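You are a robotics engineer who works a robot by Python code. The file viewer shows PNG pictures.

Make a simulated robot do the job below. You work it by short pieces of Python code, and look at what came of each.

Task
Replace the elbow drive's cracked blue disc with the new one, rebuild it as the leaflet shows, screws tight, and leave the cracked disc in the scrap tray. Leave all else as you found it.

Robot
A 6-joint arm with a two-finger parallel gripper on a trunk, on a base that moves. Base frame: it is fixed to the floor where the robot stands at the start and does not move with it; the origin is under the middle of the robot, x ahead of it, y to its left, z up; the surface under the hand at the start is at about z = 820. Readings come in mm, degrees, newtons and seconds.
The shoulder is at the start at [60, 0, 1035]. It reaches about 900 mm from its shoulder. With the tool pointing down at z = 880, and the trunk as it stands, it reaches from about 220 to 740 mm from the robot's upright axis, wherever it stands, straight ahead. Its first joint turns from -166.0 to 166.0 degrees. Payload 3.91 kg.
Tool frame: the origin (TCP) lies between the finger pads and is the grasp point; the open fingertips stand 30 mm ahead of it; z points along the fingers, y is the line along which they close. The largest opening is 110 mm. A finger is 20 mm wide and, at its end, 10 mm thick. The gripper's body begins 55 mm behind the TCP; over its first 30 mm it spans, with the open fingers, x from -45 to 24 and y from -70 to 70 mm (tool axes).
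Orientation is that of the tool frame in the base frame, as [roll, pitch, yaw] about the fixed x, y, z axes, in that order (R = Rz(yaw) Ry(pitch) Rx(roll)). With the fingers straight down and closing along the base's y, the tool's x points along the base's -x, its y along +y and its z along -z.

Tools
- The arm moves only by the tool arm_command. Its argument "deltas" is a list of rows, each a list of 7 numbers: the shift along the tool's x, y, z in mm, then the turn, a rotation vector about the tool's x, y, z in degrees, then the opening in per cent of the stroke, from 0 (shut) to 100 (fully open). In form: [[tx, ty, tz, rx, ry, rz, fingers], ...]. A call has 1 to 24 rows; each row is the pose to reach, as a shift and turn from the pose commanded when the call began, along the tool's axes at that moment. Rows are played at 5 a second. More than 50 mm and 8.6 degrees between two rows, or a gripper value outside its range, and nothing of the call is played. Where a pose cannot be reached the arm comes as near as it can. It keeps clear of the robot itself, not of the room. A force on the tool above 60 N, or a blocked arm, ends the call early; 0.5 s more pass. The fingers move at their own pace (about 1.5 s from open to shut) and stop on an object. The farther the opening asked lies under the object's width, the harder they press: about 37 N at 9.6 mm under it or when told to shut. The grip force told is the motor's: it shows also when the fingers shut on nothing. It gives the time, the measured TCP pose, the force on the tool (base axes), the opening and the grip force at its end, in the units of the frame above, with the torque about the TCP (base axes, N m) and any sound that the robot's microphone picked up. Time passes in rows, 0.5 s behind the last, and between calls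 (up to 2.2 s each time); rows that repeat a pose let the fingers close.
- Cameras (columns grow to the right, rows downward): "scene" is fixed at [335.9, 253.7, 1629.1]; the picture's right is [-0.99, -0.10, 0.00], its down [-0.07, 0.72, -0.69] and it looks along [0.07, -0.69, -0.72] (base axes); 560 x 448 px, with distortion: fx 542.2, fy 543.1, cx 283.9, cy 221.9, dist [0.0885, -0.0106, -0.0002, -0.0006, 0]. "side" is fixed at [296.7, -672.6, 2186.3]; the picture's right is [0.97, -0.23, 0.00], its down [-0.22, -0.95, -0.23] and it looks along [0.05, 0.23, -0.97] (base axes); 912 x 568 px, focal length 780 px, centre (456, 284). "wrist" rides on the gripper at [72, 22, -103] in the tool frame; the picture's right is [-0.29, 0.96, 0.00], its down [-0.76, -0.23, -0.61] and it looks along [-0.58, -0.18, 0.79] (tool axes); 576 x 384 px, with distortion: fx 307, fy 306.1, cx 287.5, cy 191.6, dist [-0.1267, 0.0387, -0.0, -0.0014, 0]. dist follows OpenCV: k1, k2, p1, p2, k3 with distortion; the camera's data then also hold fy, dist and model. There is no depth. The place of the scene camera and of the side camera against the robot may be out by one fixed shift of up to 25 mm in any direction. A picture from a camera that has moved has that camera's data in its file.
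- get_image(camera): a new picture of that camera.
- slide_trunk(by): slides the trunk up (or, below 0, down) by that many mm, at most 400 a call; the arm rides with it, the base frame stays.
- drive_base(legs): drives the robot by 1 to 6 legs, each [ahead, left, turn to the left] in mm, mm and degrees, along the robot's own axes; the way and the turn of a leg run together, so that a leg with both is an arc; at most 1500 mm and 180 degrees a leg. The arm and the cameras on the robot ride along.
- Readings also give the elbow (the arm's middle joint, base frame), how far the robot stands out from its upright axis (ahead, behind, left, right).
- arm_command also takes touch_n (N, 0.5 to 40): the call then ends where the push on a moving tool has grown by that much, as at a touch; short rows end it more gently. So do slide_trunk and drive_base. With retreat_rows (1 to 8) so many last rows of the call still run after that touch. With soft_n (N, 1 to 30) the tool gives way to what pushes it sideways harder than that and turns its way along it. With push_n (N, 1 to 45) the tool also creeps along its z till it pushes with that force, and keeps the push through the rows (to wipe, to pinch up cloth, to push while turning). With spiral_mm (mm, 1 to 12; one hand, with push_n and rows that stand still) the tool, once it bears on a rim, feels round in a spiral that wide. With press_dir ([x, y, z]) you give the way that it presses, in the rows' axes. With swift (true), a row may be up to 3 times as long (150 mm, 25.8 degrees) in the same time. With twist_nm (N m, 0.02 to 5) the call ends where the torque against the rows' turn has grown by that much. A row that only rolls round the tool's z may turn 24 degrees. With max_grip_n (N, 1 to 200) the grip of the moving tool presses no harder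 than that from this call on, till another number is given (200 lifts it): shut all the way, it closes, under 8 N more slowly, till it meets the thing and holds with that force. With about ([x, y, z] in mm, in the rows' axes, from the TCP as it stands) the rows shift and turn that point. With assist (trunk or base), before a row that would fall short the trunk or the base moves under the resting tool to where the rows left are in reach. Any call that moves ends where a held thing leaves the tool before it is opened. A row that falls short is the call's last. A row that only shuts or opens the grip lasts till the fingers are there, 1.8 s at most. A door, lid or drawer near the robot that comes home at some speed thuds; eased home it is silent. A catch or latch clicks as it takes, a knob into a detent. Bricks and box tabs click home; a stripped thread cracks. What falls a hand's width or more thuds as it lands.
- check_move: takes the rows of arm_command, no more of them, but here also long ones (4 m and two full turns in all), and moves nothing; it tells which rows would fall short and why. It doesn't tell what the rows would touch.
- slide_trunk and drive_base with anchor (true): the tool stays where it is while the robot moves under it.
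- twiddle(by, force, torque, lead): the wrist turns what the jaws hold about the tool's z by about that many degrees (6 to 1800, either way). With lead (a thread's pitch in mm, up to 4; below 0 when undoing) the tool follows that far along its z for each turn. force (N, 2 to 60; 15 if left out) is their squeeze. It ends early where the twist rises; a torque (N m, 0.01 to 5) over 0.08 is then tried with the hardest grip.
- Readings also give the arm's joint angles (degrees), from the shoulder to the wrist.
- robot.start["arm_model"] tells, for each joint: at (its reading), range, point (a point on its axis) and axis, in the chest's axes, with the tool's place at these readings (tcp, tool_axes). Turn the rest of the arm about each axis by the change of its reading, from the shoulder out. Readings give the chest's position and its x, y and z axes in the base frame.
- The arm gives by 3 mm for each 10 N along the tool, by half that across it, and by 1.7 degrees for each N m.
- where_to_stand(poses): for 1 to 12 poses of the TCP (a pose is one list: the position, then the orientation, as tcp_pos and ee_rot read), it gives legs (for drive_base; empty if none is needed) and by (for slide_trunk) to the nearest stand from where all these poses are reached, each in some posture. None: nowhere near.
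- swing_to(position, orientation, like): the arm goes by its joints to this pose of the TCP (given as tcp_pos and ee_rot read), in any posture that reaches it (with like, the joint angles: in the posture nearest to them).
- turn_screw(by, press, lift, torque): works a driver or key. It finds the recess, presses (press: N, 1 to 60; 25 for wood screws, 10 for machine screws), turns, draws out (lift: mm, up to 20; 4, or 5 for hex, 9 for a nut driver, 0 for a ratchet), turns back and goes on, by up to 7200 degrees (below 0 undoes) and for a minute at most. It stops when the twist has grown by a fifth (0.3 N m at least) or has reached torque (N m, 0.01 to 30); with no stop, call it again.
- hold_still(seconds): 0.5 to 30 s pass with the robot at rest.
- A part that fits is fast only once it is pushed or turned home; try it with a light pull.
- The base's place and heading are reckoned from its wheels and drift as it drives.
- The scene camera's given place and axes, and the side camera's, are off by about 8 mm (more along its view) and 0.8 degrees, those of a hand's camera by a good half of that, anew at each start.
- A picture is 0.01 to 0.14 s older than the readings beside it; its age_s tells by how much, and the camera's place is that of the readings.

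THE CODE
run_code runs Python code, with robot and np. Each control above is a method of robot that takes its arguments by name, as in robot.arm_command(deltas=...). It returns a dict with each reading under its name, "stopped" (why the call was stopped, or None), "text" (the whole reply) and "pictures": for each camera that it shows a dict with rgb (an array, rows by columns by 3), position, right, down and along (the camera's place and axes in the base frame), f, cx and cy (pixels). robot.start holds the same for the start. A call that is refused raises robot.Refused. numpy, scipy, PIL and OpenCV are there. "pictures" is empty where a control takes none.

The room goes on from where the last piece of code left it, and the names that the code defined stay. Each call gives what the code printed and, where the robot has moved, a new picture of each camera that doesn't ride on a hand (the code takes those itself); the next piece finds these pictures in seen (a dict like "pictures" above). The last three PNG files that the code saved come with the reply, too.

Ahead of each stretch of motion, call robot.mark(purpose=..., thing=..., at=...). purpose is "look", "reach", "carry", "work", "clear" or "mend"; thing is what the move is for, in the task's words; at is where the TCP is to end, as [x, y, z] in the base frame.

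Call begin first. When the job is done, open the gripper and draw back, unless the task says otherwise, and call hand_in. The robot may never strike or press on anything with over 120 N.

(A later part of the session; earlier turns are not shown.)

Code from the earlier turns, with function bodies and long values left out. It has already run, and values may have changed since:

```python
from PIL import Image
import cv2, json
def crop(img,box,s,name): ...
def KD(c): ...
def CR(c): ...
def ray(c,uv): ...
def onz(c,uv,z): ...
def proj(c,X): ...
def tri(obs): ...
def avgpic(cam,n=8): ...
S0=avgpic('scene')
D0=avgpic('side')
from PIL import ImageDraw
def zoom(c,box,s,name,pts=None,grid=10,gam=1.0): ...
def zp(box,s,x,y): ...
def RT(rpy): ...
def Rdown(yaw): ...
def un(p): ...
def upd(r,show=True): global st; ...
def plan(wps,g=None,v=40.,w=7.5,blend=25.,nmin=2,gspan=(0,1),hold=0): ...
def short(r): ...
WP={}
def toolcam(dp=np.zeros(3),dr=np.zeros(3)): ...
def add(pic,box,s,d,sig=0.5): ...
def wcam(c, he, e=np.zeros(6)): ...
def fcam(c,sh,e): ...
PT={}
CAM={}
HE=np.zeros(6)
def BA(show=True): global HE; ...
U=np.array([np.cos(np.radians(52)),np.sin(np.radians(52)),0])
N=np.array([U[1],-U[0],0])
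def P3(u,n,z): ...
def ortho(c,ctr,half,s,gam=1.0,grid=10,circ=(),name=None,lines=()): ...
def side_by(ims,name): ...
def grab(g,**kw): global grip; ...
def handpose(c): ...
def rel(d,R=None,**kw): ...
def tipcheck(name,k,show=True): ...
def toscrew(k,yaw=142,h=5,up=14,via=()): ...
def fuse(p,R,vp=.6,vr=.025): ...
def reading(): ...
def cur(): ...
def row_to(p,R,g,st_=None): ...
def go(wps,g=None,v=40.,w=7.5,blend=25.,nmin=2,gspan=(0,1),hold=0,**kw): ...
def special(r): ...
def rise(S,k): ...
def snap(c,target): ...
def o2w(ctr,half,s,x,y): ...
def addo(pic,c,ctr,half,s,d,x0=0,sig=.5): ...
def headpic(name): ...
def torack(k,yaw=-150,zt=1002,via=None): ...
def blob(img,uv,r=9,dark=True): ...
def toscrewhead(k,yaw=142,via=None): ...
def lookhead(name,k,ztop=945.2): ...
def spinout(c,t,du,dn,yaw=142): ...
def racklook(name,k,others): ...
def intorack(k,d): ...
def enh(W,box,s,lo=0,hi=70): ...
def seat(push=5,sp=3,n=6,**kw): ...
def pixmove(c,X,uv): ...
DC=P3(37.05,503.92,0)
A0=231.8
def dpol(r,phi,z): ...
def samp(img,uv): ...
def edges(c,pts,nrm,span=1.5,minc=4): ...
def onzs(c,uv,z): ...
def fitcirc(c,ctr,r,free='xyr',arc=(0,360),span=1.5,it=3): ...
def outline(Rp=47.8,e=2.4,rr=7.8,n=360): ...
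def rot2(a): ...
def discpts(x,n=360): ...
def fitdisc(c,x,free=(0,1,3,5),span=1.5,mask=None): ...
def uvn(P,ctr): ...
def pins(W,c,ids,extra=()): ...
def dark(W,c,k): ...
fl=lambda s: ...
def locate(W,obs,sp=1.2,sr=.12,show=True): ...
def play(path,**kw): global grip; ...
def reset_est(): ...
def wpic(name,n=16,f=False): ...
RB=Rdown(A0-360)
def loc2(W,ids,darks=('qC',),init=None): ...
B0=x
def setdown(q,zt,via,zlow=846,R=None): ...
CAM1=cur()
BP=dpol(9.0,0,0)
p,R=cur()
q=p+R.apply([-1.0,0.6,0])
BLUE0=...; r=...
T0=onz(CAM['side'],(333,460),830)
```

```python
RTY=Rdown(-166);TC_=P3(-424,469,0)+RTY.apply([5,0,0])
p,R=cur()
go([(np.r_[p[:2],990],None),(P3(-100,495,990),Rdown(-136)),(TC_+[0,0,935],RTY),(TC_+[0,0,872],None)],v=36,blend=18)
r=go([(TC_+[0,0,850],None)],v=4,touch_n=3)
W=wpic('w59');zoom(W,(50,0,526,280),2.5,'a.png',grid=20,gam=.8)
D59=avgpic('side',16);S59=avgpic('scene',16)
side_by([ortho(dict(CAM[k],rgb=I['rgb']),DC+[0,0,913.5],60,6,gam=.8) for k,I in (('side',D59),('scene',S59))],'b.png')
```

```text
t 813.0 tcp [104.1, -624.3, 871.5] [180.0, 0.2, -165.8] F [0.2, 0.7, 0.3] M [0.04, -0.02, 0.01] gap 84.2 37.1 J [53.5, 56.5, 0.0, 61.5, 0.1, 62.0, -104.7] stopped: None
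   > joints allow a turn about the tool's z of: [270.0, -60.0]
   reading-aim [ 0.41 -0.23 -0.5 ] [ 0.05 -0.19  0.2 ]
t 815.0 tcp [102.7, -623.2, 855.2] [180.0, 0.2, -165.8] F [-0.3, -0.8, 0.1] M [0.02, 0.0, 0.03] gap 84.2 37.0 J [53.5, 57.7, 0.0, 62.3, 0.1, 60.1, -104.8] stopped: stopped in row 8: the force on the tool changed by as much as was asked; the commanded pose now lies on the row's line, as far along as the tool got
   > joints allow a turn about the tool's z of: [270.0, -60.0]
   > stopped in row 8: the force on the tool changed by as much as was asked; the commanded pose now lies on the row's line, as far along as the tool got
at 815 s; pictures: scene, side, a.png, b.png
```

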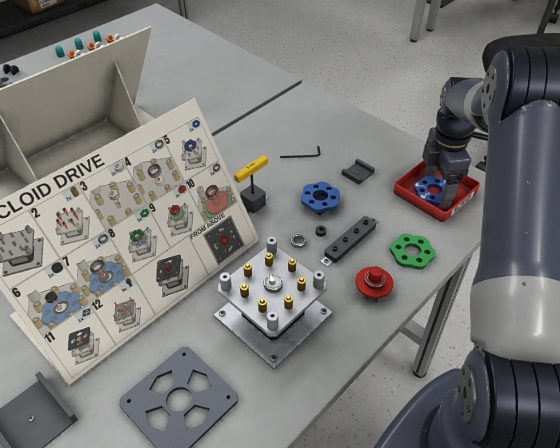

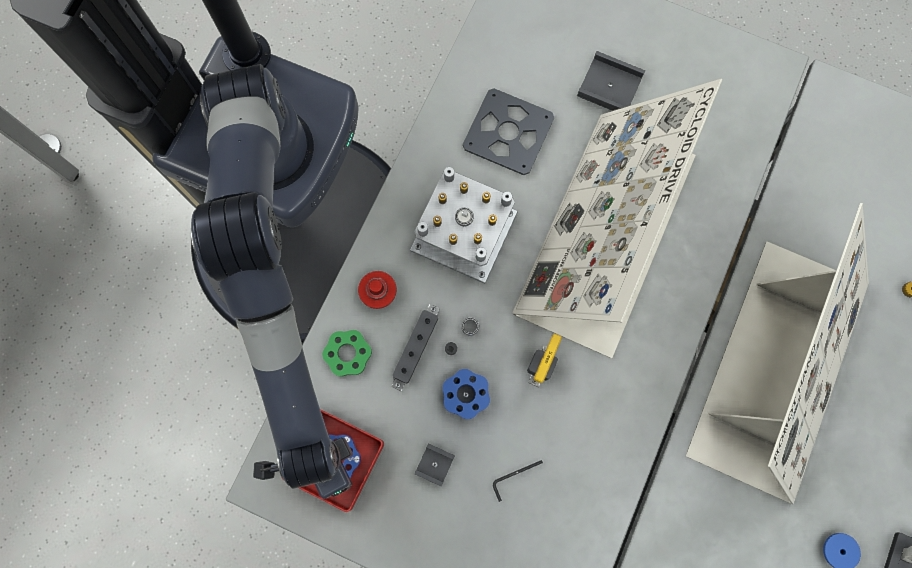

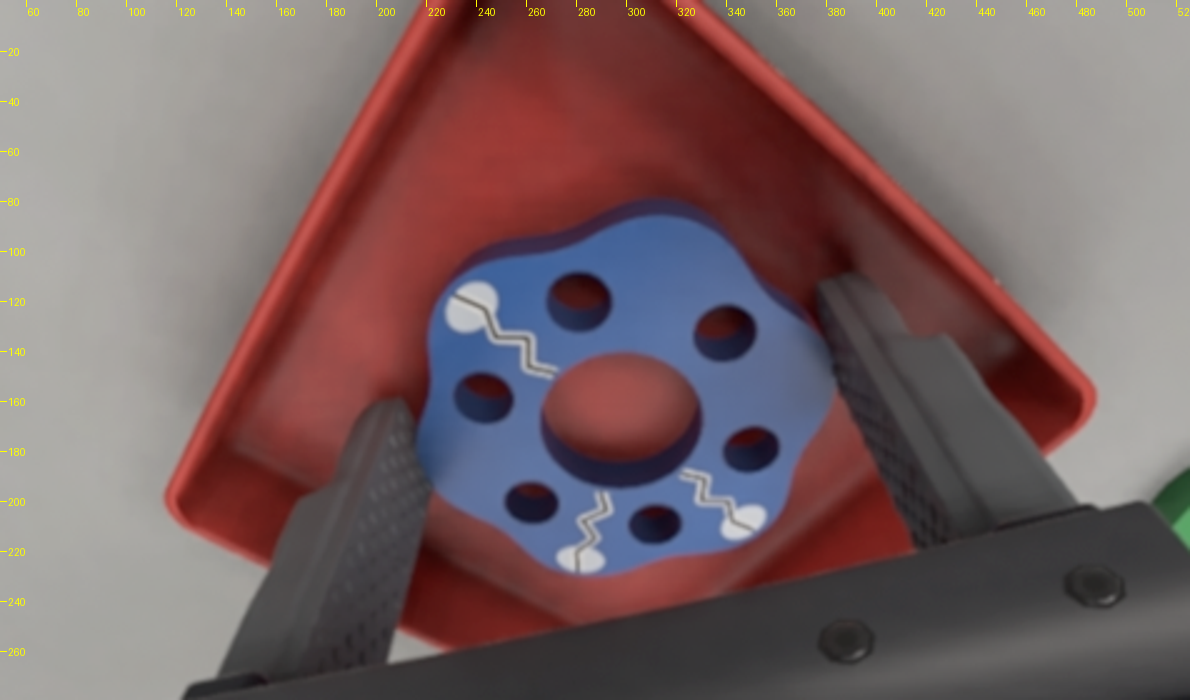

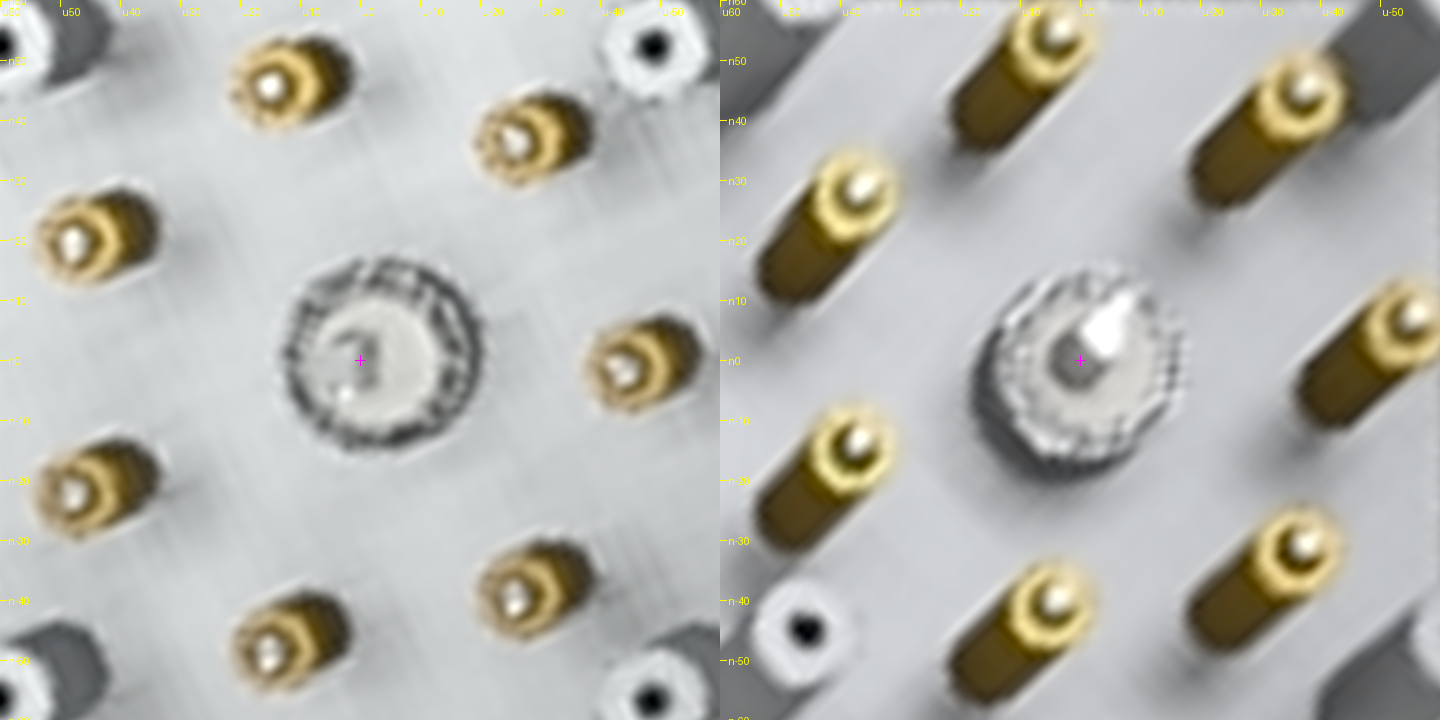

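```python
p,R=cur();robot.mark(purpose='clear',thing='cracked blue disc',at=[float(p[0]),float(p[1]),910]);grab(84)
xn,e,n=fitdisc(CAM['w19'],np.r_[PT['disc'][:2],842,A0,2.45,7.8],(0,1,2,3),mask=lambda P,nr:(nr@N>-0.2));print(xn,e,n)
NP=np.r_[xn[:2],0]+RB.apply([6.2,0,0])
robot.mark(purpose='reach',thing='new blue disc',at=[float(NP[0]),float(NP[1]),866])
go([(p+[0,0,60],None),(NP+[0,0,925],RB),(NP+[0,0,884],None)],g=86,gspan=(.3,1),v=38,blend=15,hold=2)
W=wpic('w60');c=wcam(W,HE)
x=xn.copy()
for sp in (3,1.2): x,e,n=fitdisc(c,x,(0,1,2,3),span=sp)
print(x,x[3]-A0,e,n,'in tool',c['R'].inv().apply(x[:3]-c['tcp']),c['R'].as_euler('xyz',degrees=True))
ortho(c,x[:3],55,8,gam=.8,lines=[uvn(discpts(x)[0],x[:3])],circ=[(0,0,16)]+[(27.4*np.cos(np.radians(a)),27.4*np.sin(np.radians(a)),5.7) for a in range(0,360,60)],name='a.png')
# reference: how the old disc sat in the hand when it was seated
c57=loc2(WP['w57'],[0,1,6,2],darks=(),init=[('P0',zp((170,40),3.5,341,192)),('P6',zp((170,40),3.5,710,245))]);x57,e,n=fitdisc(c57,B0,(0,1,2,3));print('old',un(x57[:3]-DC),x57[3]-A0,c57['R'].inv().apply(x57[:3]-c57['tcp']))
```

```text
t 815.6 tcp [103.8, -623.9, 856.0] [180.0, 0.2, -165.8] F [0.1, 0.1, -0.3] M [-0.02, -0.04, 0.0] gap 92.3 0.0 J [53.5, 57.8, 0.0, 62.0, 0.1, 60.3, -104.8] stopped: None
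   > mean force: [-0.46, -0.48, -0.71]
   > joints allow a turn about the tool's z of: [270.0, -60.0]
[ 351.42 -568.52  841.87  231.85    2.45    7.8 ] 0.08583380343823471 64
t 818.7 tcp [348.5, -572.8, 884.5] [179.8, 0.2, -128.3] F [0.8, 0.4, -0.2] M [0.04, -0.02, 0.04] gap 94.9 0.1 J [28.2, 55.4, 0.0, 60.9, 0.1, 63.8, -117.0] stopped: None
   > mean force: [-0.06, 0.11, 0.35]
   > joints allow a turn about the tool's z of: [290.0, -50.0]
   reading-aim [0.92 0.59 0.5 ] [ 0.28  0.03 -0.1 ]
[ 352.02 -569.26  841.25  231.8     2.45    7.8 ] -0.0029794984473312525 0.05049551201529648 180 in tool [-4.56 -0.6  43.18] [ 179.83    0.25 -128.23]
pose fix [-0.09 -1.65 -0.74  0.01  0.06 -0.18] res [ 0.31 -0.38 -0.44  0.2   0.1   1.3  -0.19 -2.38]
pose fix [-0.11 -1.66 -0.7   0.01  0.06 -0.18] res [ 0.28 -0.37 -0.41  0.2   0.12  1.31 -0.2  -2.49]
hand [ 414.63 -288.08  937.11] [ 179.81   -0.1  -128.27] reading [ 415.2 -286.4  938.6] camread [ 414.26 -286.43  937.01] est [ 414.7  -286.96  937.49]
old [ -2.56  -0.05 913.34] -0.05717965424378235 [-6.28  0.17 23.76]
at 819 s; pictures: scene, side, a.png
```

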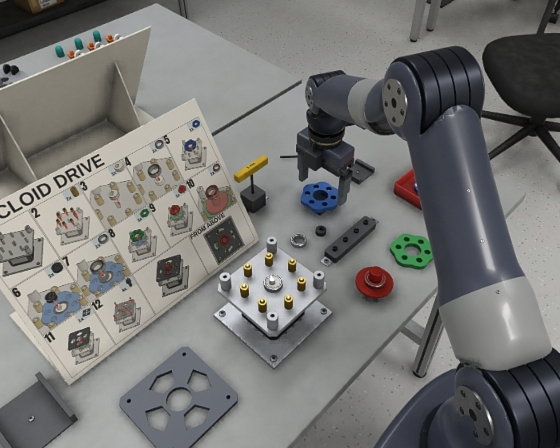

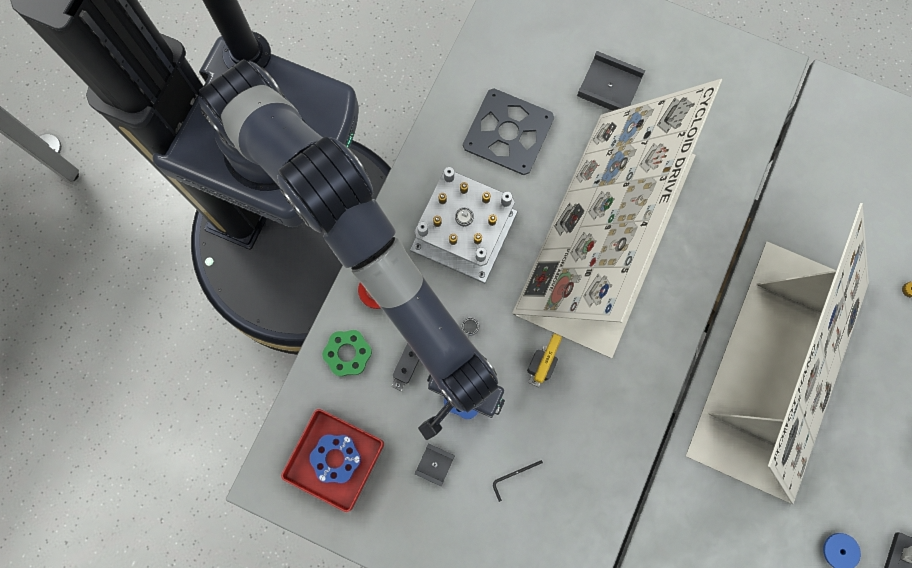

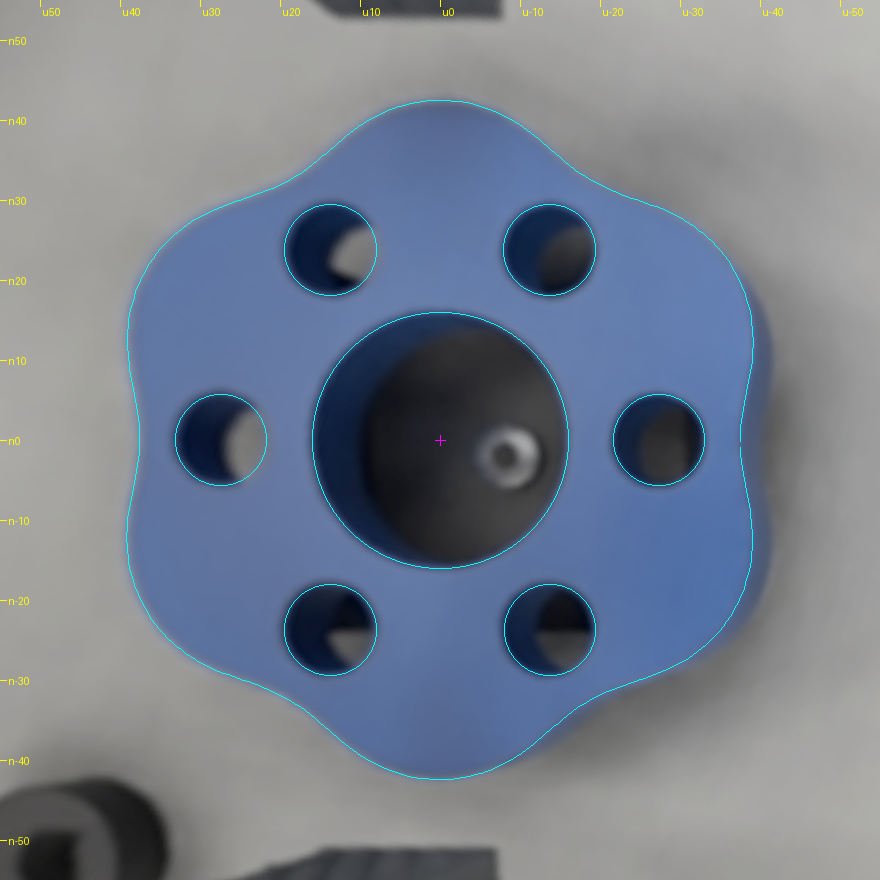

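```python
p,R=cur();q=p+R.apply([1.6,-0.5,0])
r=go([(q-[0,0,5],RB),(q-[0,0,19.4],None)],g=84,v=5,blend=2,touch_n=3)
grab(60)
W=wpic('w61');c=wcam(W,HE)
for sp in (2,1.2): x,e,n=fitdisc(c,x,(0,1,2,3),span=sp)
NT=c['R'].inv().apply(x[:3]-c['tcp']);NA=(x[3]-c['R'].as_euler('xyz',degrees=True)[2]+30)%60-30
print('in tool',NT,NA,e,n)
side_by([zoom(WP[k],(170,40,430,250),3.5,'a.png',grid=20,gam=.8) for k in ('w58','w61')],'a.png')
```

```text
t 820.2 tcp [347.9, -573.8, 866.3] [-179.9, -0.2, -128.2] F [0.3, 0.0, -0.9] M [-0.05, 0.02, -0.03] gap 92.6 0.1 J [28.2, 57.1, 0.0, 61.4, -0.1, 61.3, -117.0] stopped: None
   > joints allow a turn about the tool's z of: [290.0, -50.0]
   reading-aim [0.66 0.99 1.56] [-0.22  0.05  0.  ]
t 821.0 tcp [347.4, -573.6, 866.4] [180.0, -0.2, -128.2] F [0.7, -0.7, -0.3] M [0.01, 0.03, -0.02] gap 83.9 36.8 J [28.2, 57.1, 0.0, 61.4, -0.1, 61.3, -117.0] stopped: None
   > mean force: [0.09, 0.25, 0.19]
   > joints allow a turn about the tool's z of: [290.0, -50.0]
in tool [-6.22  0.16 23.71] 0.05906025209753807 0.05072711359554992 180
at 821 s; pictures: scene, side, a.png
```

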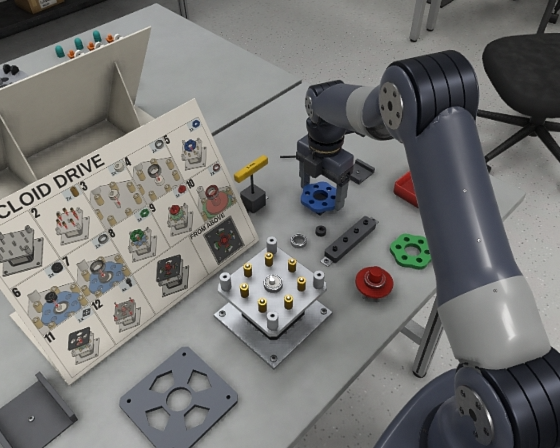

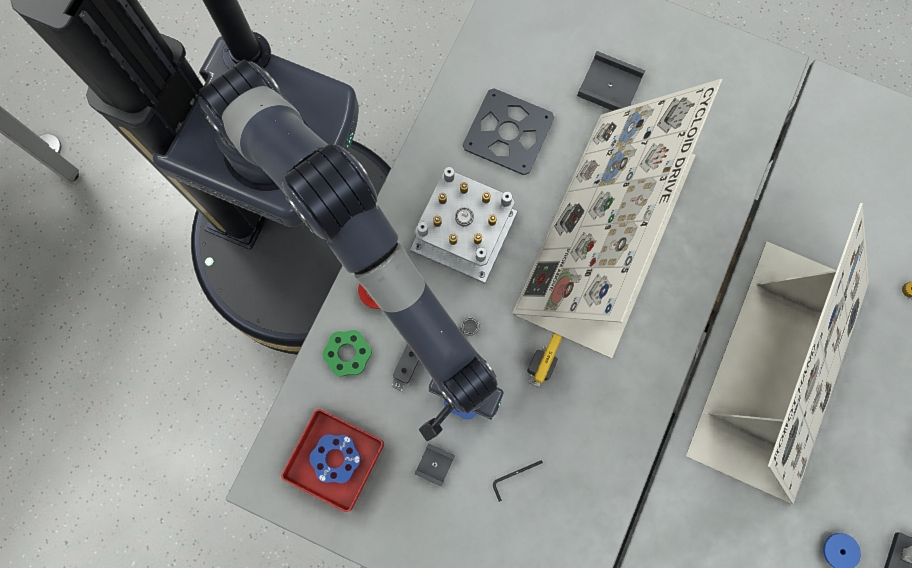

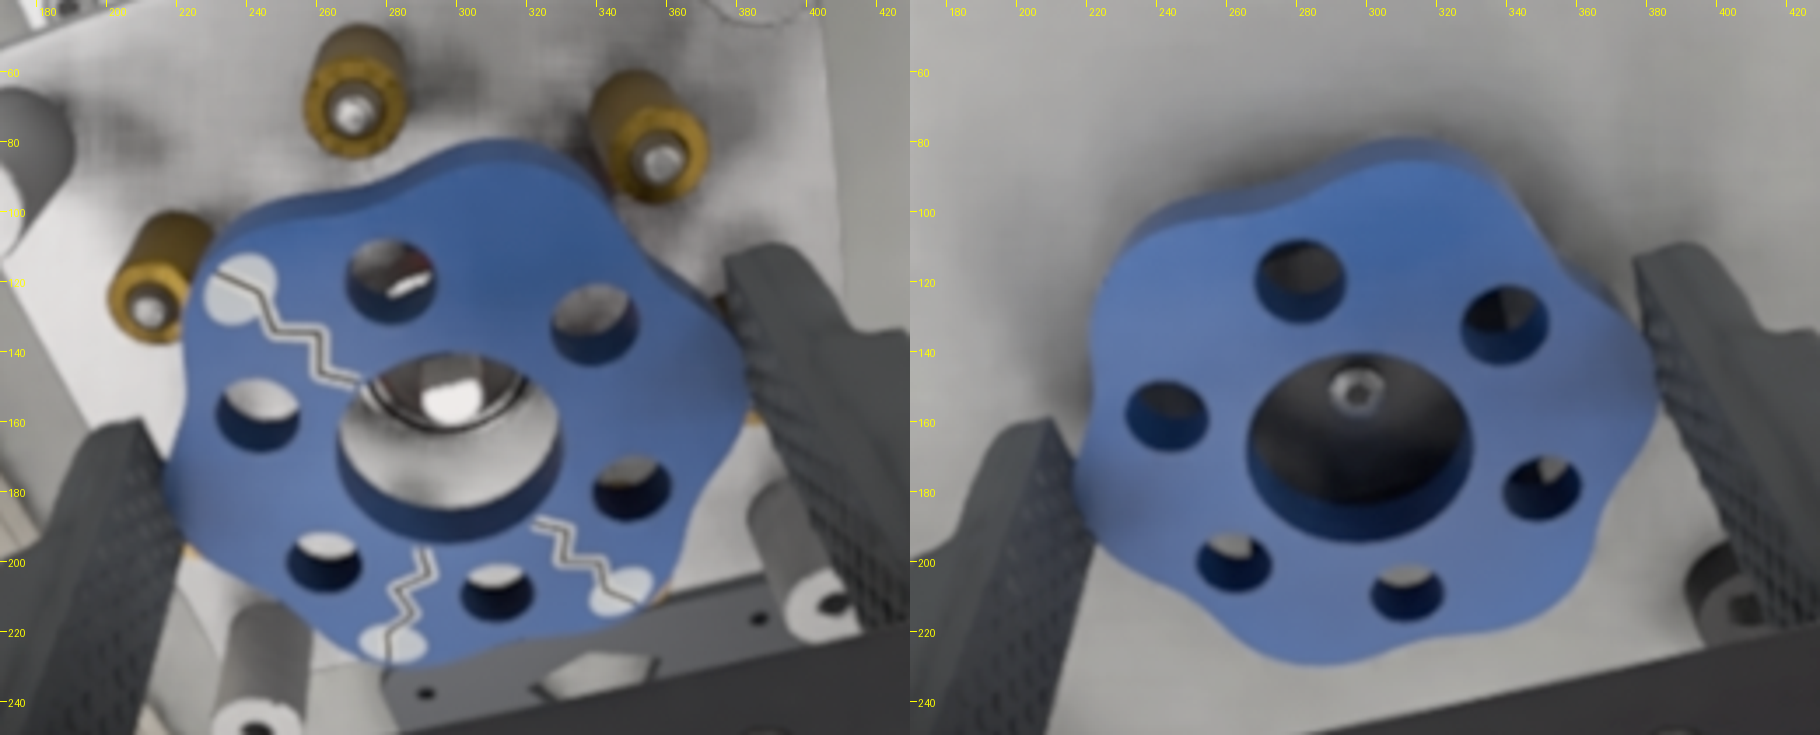

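```python
p,R=cur();q=np.r_[BLUE0[0][:2],0]
robot.mark(purpose='carry',thing='new blue disc into the drive',at=[float(q[0]),float(q[1]),937])
go([(p+[0,0,50],None),(P3(-110,575,992),None),(q+[0,0,992],RB),(q+[0,0,970],None)],v=34,blend=15)
go([(q+[0,0,961],None)],v=3,hold=1)
W=wpic('w62');c=loc2(W,[0,1,6]);
def dtool(c,x0,sp=(1.5,1.0)):
    x=np.array(x0,float)
    for s in sp: x,e,n=fitdisc(c,x,(0,1,2,3),span=s)
    return x,c['R'].inv().apply(x[:3]-c['tcp']),e
x,t,e=dtool(c,np.r_[c['tcp']+c['R'].apply(NT),A0,2.45,7.8]);print('disc',un(x[:3]-DC),x[3]-A0,t,e)
zoom(W,(130,0,470,260),4,'a.png',grid=20,gam=.8,pts=proj(c,[PT['P%d'%i] for i in range(7)]+[PT['qC'],PT['qD']]))
```

```text
t 824.8 tcp [412.4, -287.9, 970.7] [-179.9, -0.2, -128.2] F [0.5, 0.3, -0.9] M [-0.01, -0.02, -0.02] gap 83.9 37.2 J [0.5, 23.2, 0.0, 99.3, -0.2, 57.4, -89.1] stopped: None
   > joints allow a turn about the tool's z of: [260.0, -80.0]
   reading-aim [-2.3  -0.94  0.7 ] [-0.22  0.05  0.  ]
t 826.3 tcp [414.3, -286.6, 961.2] [-179.9, -0.2, -128.2] F [-0.6, -0.6, 0.3] M [-0.01, -0.01, 0.01] gap 83.9 36.9 J [0.1, 24.1, 0.0, 99.9, -0.2, 55.9, -88.8] stopped: None
   > joints allow a turn about the tool's z of: [260.0, -80.0]
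   reading-aim [-0.4   0.36  0.2 ] [-0.2   0.04  0.  ]
pose fix [ 0.5  -1.58  0.68 -0.01 -0.01 -0.05] res [ 0.5   0.04  0.17  0.07 -0.29  0.17 -0.55 -0.27]
pose fix [ 0.5  -1.57  0.68 -0.01 -0.01 -0.05] res [ 0.54  0.04  0.16  0.07 -0.3   0.17 -0.56 -0.27]
hand [ 414.28 -287.9   961.09] [-179.9    -0.18 -128.27] reading [ 414.3 -286.6  961.2] camread [ 413.26 -286.06  959.63] est [ 414.62 -286.89  961.04]
disc [ -2.68  -0.29 937.3 ] -0.025180384151269664 [-6.26  0.15 23.77] 0.09675117880372901
at 826 s; pictures: scene, side, a.png
```

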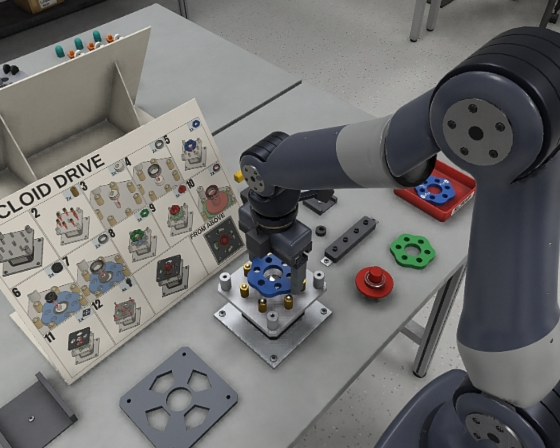

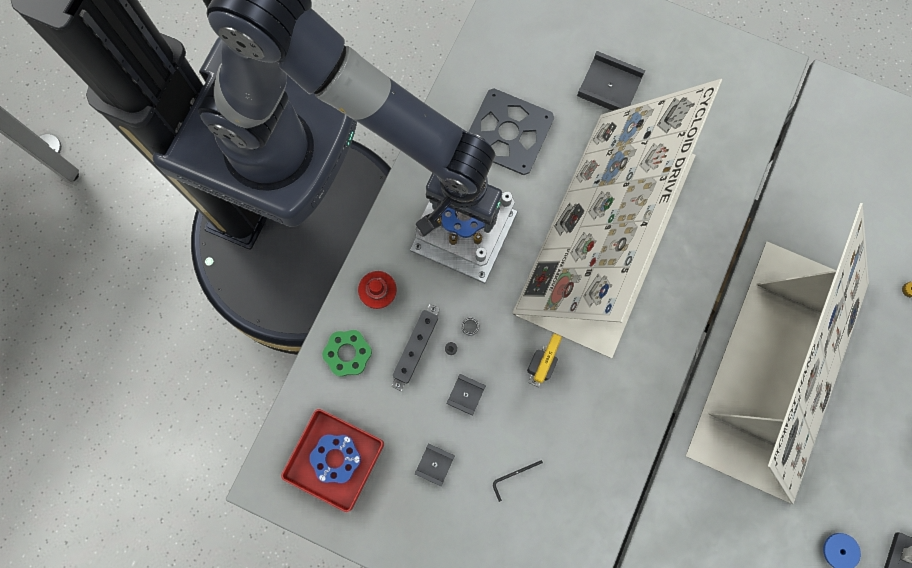

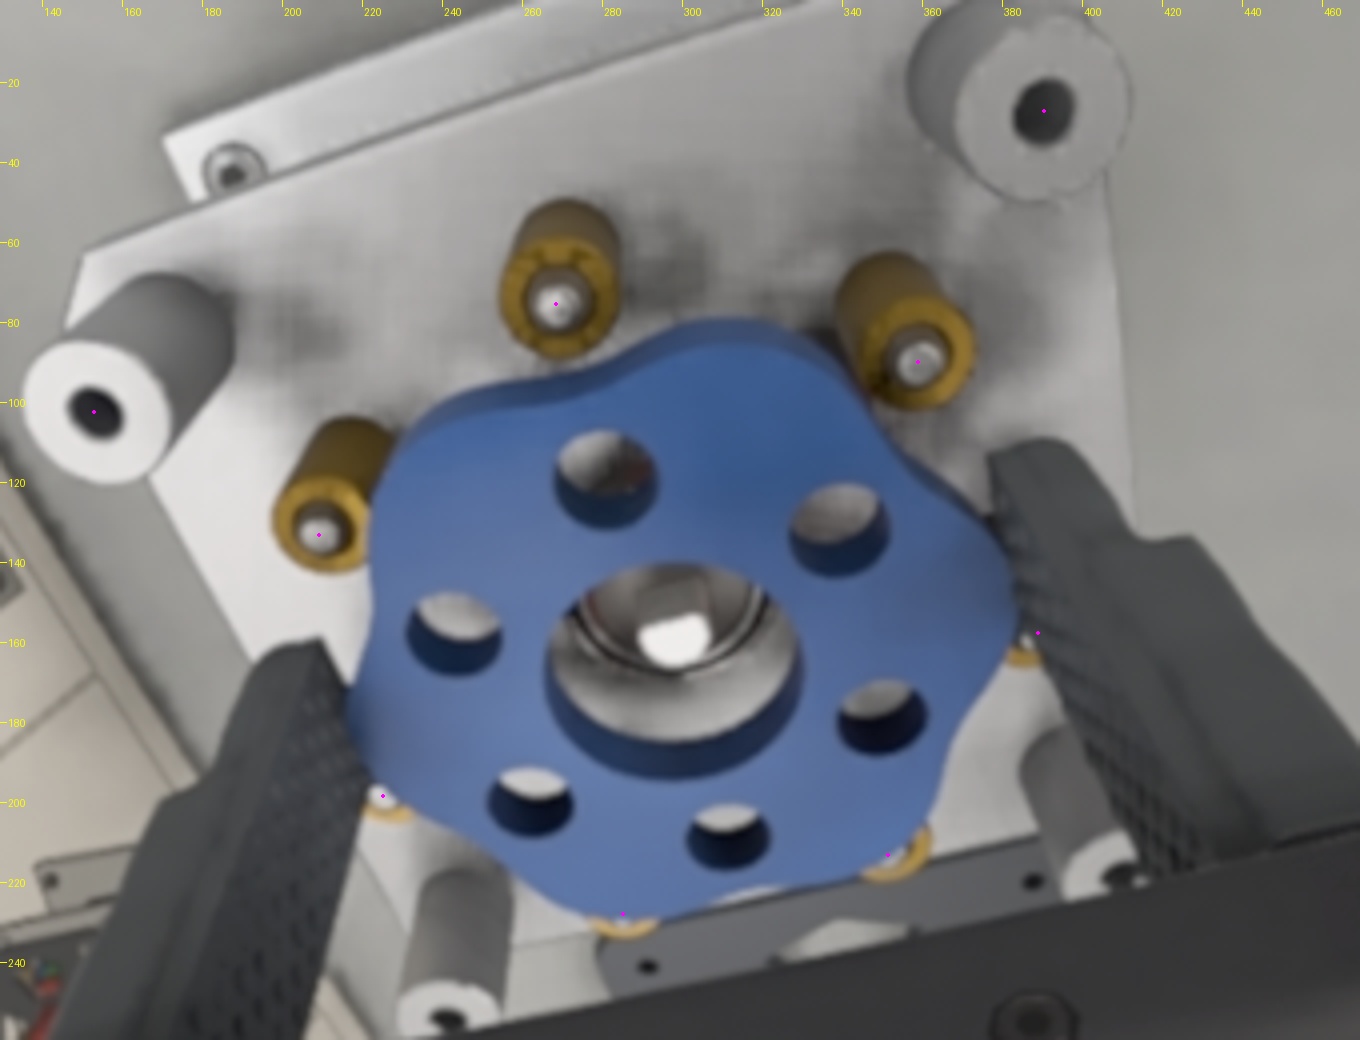

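```python
p,R=cur();q=p+0.15*N+0.1*U
r=go([(np.r_[q[:2],934],None)],v=3,touch_n=3)
W=wpic('w63');c=loc2(W,[0,1,6]);x,t,e=dtool(c,np.r_[c['tcp']+c['R'].apply(NT),A0,2.45,7.8]);print('disc',un(x[:3]-DC),x[3]-A0,t,e)
side_by([zoom(WP[k],(170,40,430,250),3.5,'a.png',grid=20,gam=.8) for k in ('w57','w63')],'a.png')
```

```text
t 829.2 tcp [414.1, -287.7, 937.8] [-179.9, -0.2, -128.2] F [-0.1, -0.3, -0.1] M [0.02, -0.01, 0.0] gap 83.9 37.2 J [0.2, 26.8, 0.0, 101.2, -0.2, 51.9, -88.9] stopped: stopped in row 12: the force on the tool changed by as much as was asked; the commanded pose now lies on the row's line, as far along as the tool got
   > joints allow a turn about the tool's z of: [260.0, -80.0]
   > stopped in row 12: the force on the tool changed by as much as was asked; the commanded pose now lies on the row's line, as far along as the tool got
pose fix [ 0.18 -1.13  0.79  0.01  0.01 -0.19] res [ 0.91 -0.2   0.   -0.17 -0.32  1.09 -0.52 -0.27]
pose fix [ 0.11 -1.12  0.92  0.01  0.02 -0.2 ] res [ 0.79 -0.17 -0.03 -0.21 -0.26  1.07 -0.48 -0.27]
hand [ 414.32 -288.86  938.01] [-179.95   -0.12 -128.38] reading [ 414.1 -287.7  937.8] camread [ 414.32 -287.78  936.38] est [ 414.78 -286.9   937.84]
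disc [ -3.54   0.3  914.45] 0.005495810031675319 [-6.1   0.17 23.54] 0.10517817083065129
at 829 s; pictures: scene, side, a.png
```

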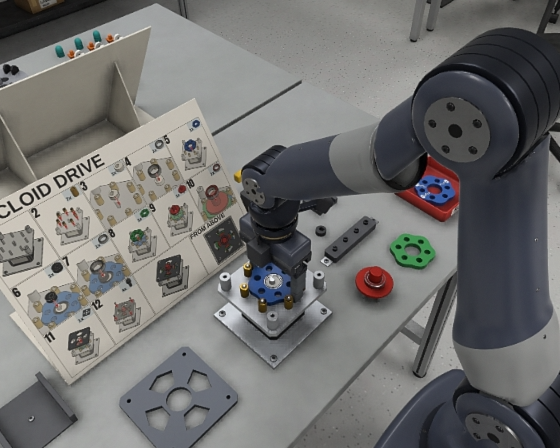

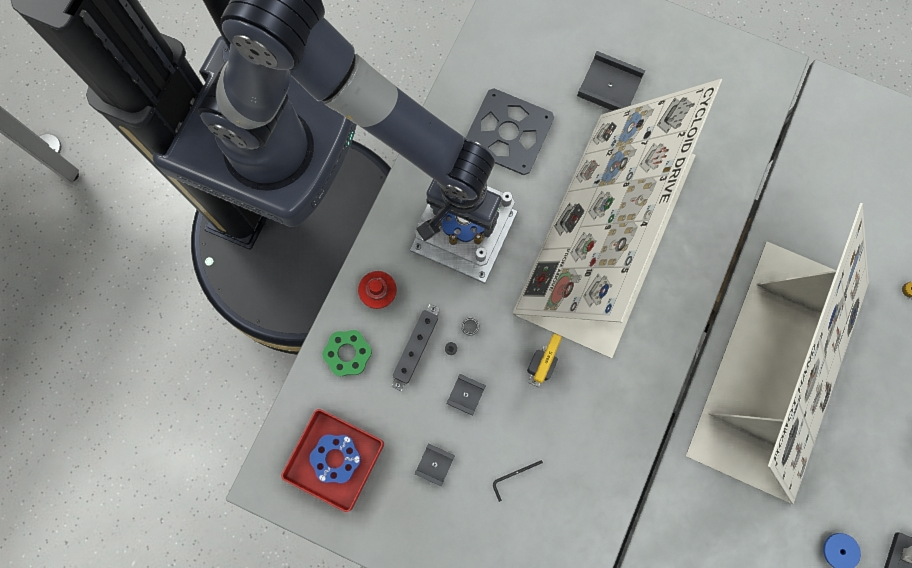

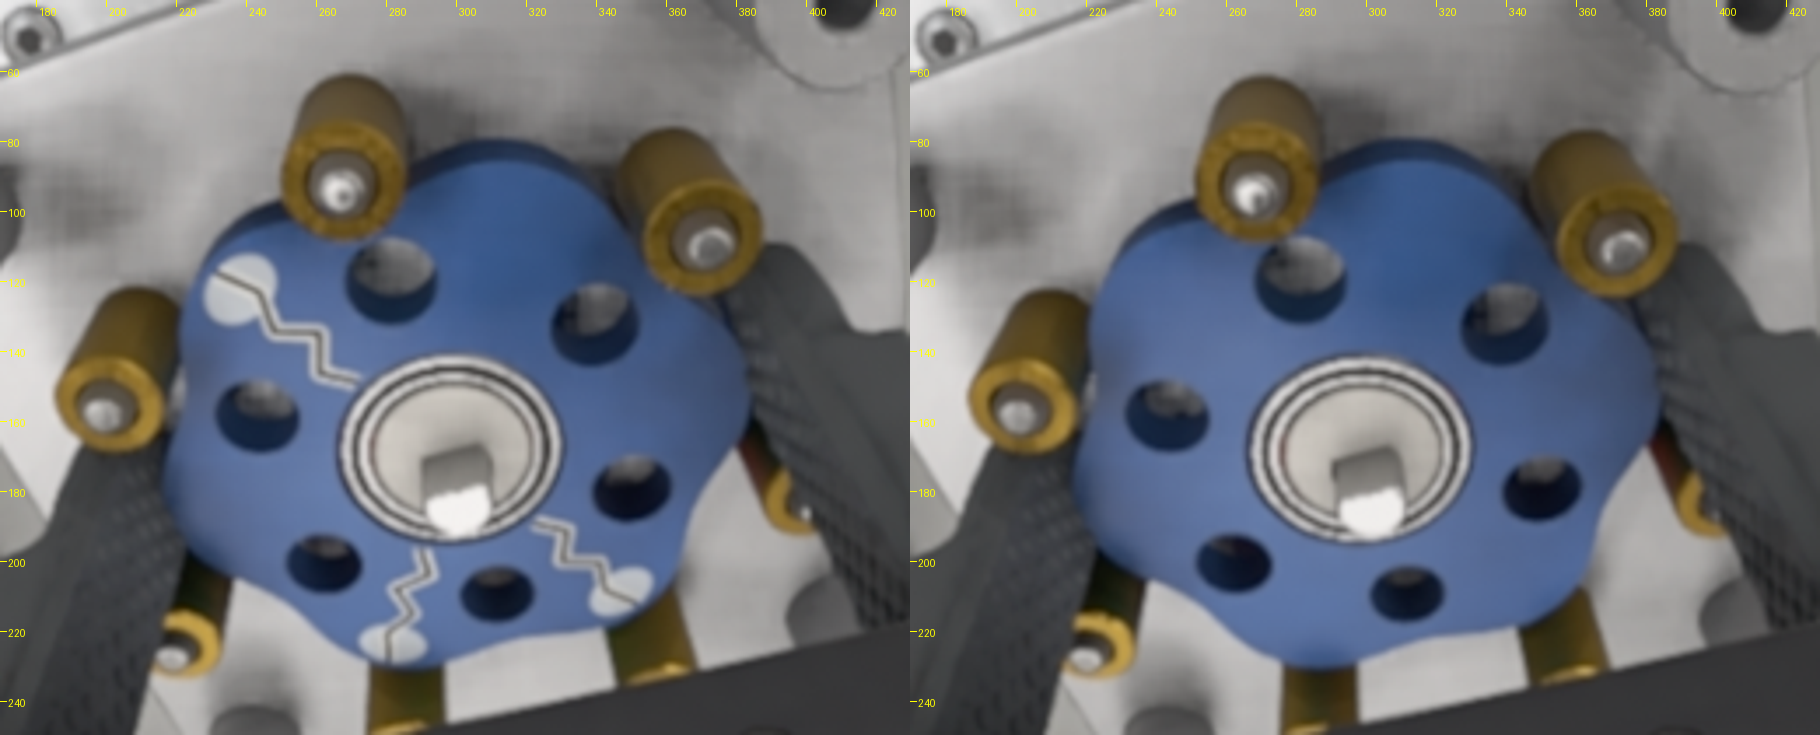

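```python
p,R=cur();robot.mark(purpose='clear',thing='new blue disc',at=[float(p[0]),float(p[1]),990]);grab(83)
q=np.r_[CAM1[0][:2],0]
robot.mark(purpose='reach',thing='black cam',at=[float(q[0]),float(q[1]),852])
go([(p+[0,0,32],None)],v=14)
W=wpic('w64')
go([(np.r_[p[:2],992],None),(P3(-100,555,992),None),(q+[0,0,925],RB),(q+[0,0,868],None)],g=30,gspan=(.15,1),v=36,blend=15,hold=2)
W=wpic('w65');c=wcam(W,HE)
side_by([zoom(WP[k],(235,85,365,205),5,'a.png',grid=10,gam=.6) for k in ('w55','w55b','w65')],'a.png')
zoom(WP['w64'],(130,0,470,260),3,'b.png',grid=20,gam=.8)
```

```text
t 829.7 tcp [414.4, -287.9, 936.8] [180.0, -0.2, -128.2] F [0.6, -0.1, 0.0] M [-0.01, 0.01, 0.03] gap 91.1 0.0 J [0.1, 26.9, 0.0, 101.1, -0.3, 51.9, -88.8] stopped: None
   > mean force: [0.15, 0.07, -0.39]
   > joints allow a turn about the tool's z of: [260.0, -80.0]
t 831.2 tcp [414.4, -287.5, 969.6] [-179.9, -0.2, -128.2] F [-0.7, 0.2, 0.2] M [0.03, -0.02, 0.01] gap 91.1 0.1 J [0.2, 23.3, 0.0, 99.3, -0.2, 57.3, -88.8] stopped: None
   > joints allow a turn about the tool's z of: [260.0, -80.0]
   reading-aim [-0.38 -0.6  -0.24] [-0.18  0.04  0.  ]
t 833.8 tcp [344.1, -484.5, 867.3] [180.0, 0.0, -128.2] F [-0.1, -0.3, 0.8] M [0.03, 0.03, 0.0] gap 33.5 0.0 J [24.3, 46.9, 0.0, 81.6, 0.0, 51.5, -113.1] stopped: None
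   > mean force: [0.45, 0.08, 0.07]
   > joints allow a turn about the tool's z of: [280.0, -60.0]
   reading-aim [-0.31  0.48 -0.7 ] [0. 0. 0.]
at 834 s; pictures: scene, side, a.png, b.png
```

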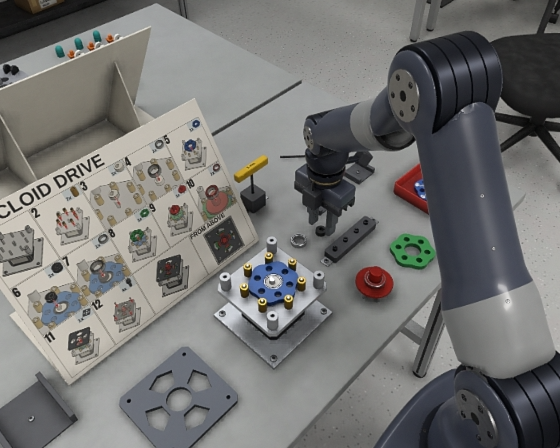

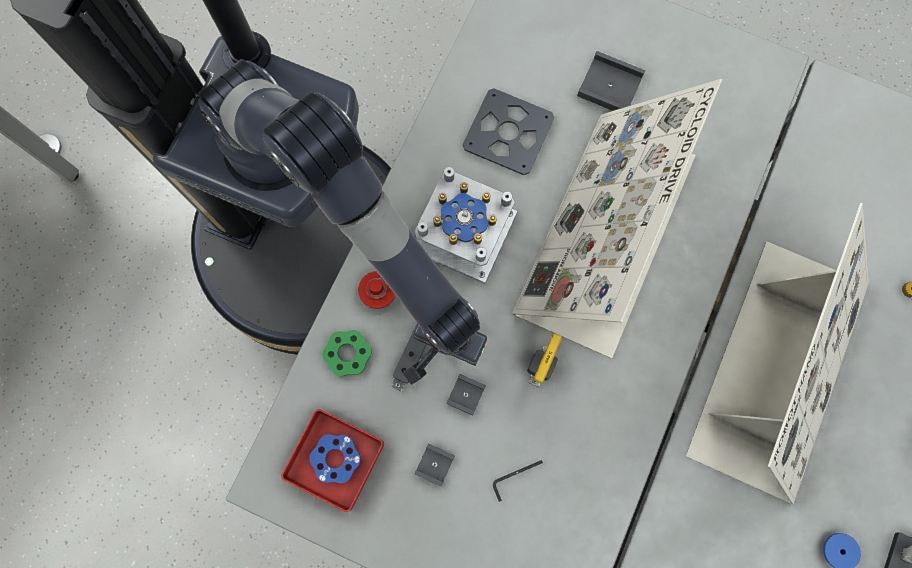

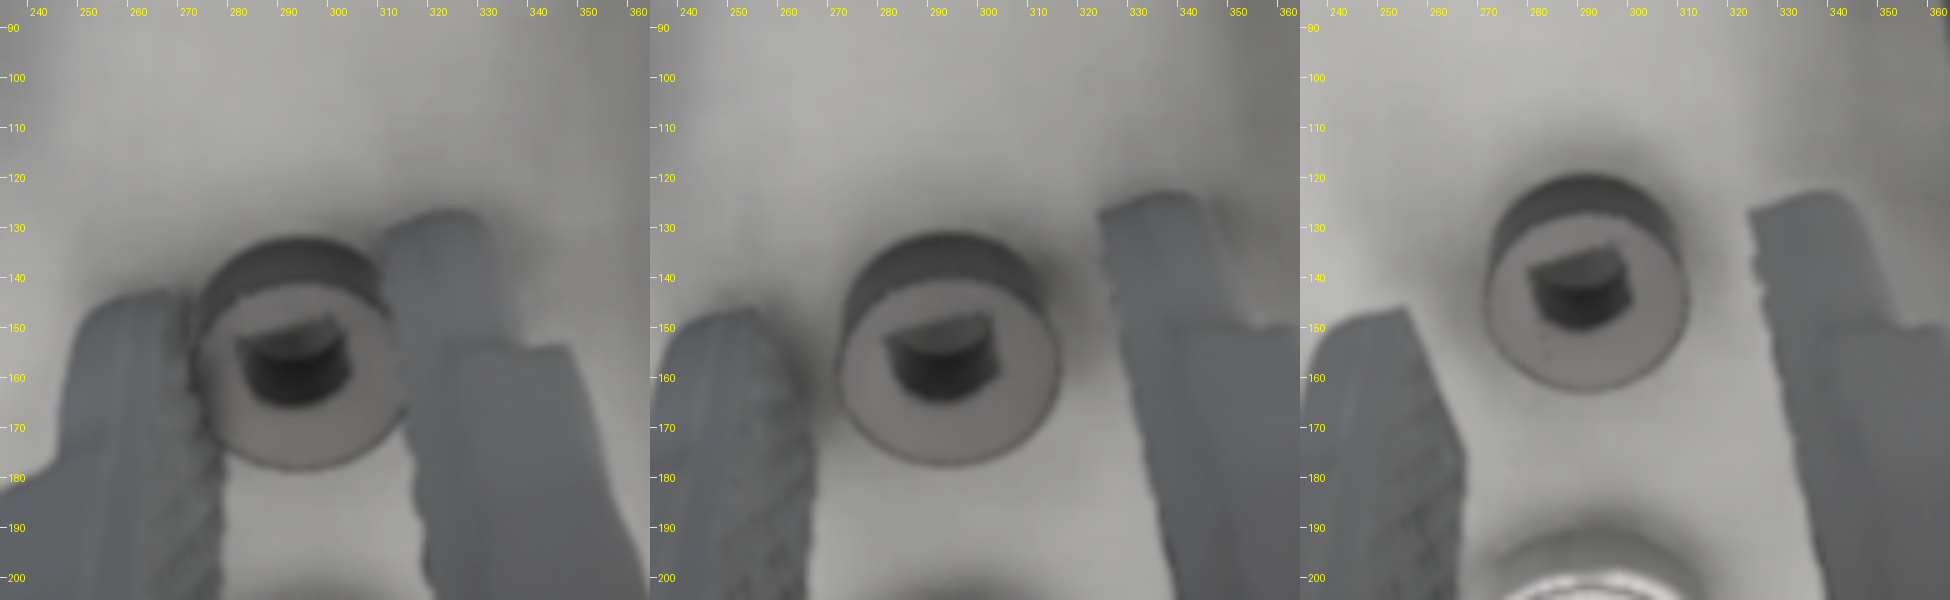

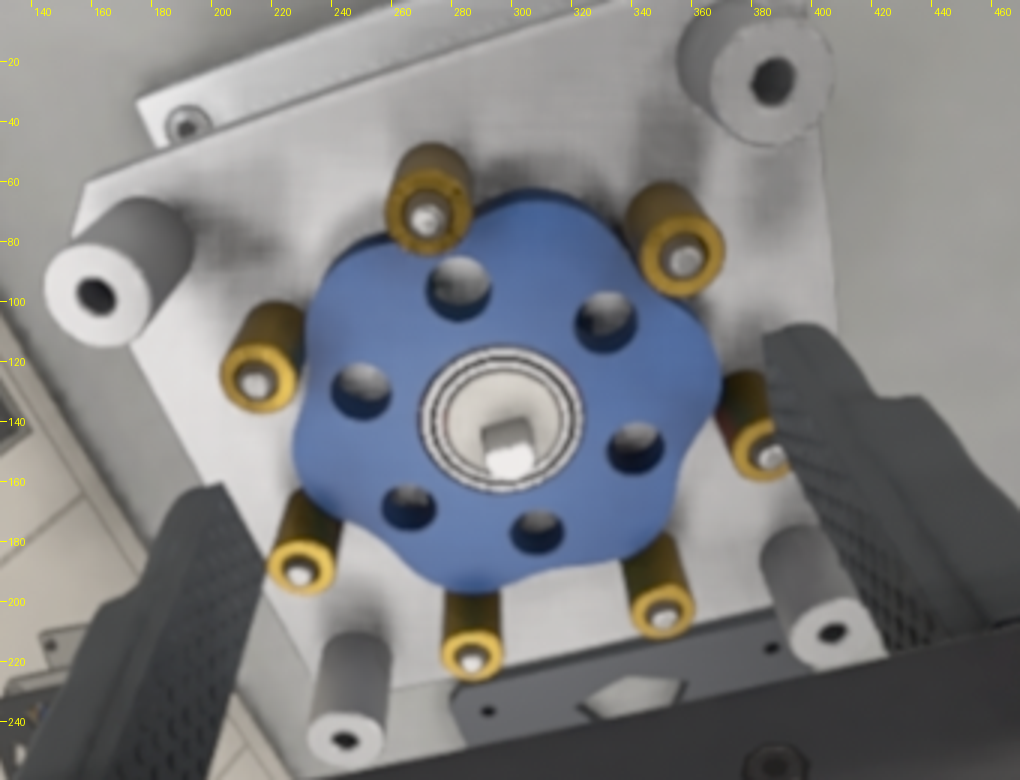

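```python
def tcam(W): return dict(toolcam(HE[:3],HE[3:]),rgb=W['rgb'])
def tcirc(W,ctr,r,free='xy',arc=(0,360),span=1.2):
    return fitcirc(tcam(W),np.array(ctr,float),r,free,(arc[0]-A0,arc[1]-A0),span)
for k,z in (('w54',23.5),('w55',23.5),('w55b',23.5),('w65',40.7)):
    a=tcirc(WP[k],[0,0,z],10.9,'xy',arc=(100,260) if k=='w54' else (0,360),span=1.5);b=tcirc(WP[k],a[0][:3],10.9,'xyr',span=.7);print(k,a,b)
def torth(W,ctr,half,s,gam=.7,circ=(),lines=()):
    """tool-frame view: picture up = tool +x, right = tool +y"""
    c=tcam(W);n=int(2*half*s);a=(np.arange(n)+.5)/s-half;A,B=np.meshgrid(a,a)
    X=np.array(ctr,float)+A[...,None]*[0,1,0]-B[...,None]*[1,0,0]
    uv=proj(c,X.reshape(-1,3)).reshape(n,n,2).astype(np.float32);img=cv2.remap(c['rgb'],uv[...,0],uv[...,1],cv2.INTER_CUBIC)
    im=Image.fromarray((255*(img/255.)**gam).astype(np.uint8));d=ImageDraw.Draw(im)
    for k in range(-int(half//5)*5,int(half)+1,5):
        x=(k+half)*s;d.line([(x,0),(x,6)],fill=(255,255,0));d.text((x+2,6),'y%d'%k,fill=(255,255,0));d.line([(0,x),(6,x)],fill=(255,255,0));d.text((8,x-5),'x%d'%-k,fill=(255,255,0))
    x=half*s;d.line([(x-5,x),(x+5,x)],fill=(255,0,255));d.line([(x,x-5),(x,x+5)],fill=(255,0,255))
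    for cx,cy,r in circ: X_=(half+cy)*s;Y_=(half-cx)*s;d.ellipse([X_-r*s,Y_-r*s,X_+r*s,Y_+r*s],outline=(0,255,255))
    for L in lines: d.line([((half+y)*s,(half-x)*s) for x,y in L],fill=(0,255,255))
    return im
side_by([torth(WP[k],[0,0,z],15,15,.6,circ=[(0,0,10.9)],lines=[[(6.2,-7),(6.2,7)]]) for k,z in (('w53',23.5),('w55',23.5),('w55b',23.5),('w65',40.7))],'a.png')
```

```text
w54 (array([-1.18,  0.31, 23.5 , 10.9 ]), 0.1785068467779336, 65) (array([-1.33,  0.13, 23.5 , 10.78]), 0.1384459391100883, 64)
w55 (array([-1.19, -0.14, 23.5 , 10.9 ]), 0.19194954204557035, 68) (array([-1.25, -0.08, 23.5 , 10.74]), 0.07446901816138407, 66)
w55b (array([-0.78,  0.04, 23.5 , 10.9 ]), 0.24895917453822936, 72) (array([-0.71,  0.16, 23.5 , 10.66]), 0.09128904309631647, 72)
w65 (array([-2.04, -1.52, 40.7 , 10.9 ]), 0.12385068672630961, 72) (array([-2.06, -1.47, 40.7 , 10.89]), 0.10159404481256296, 72)
at 834 s; pictures: a.png
```

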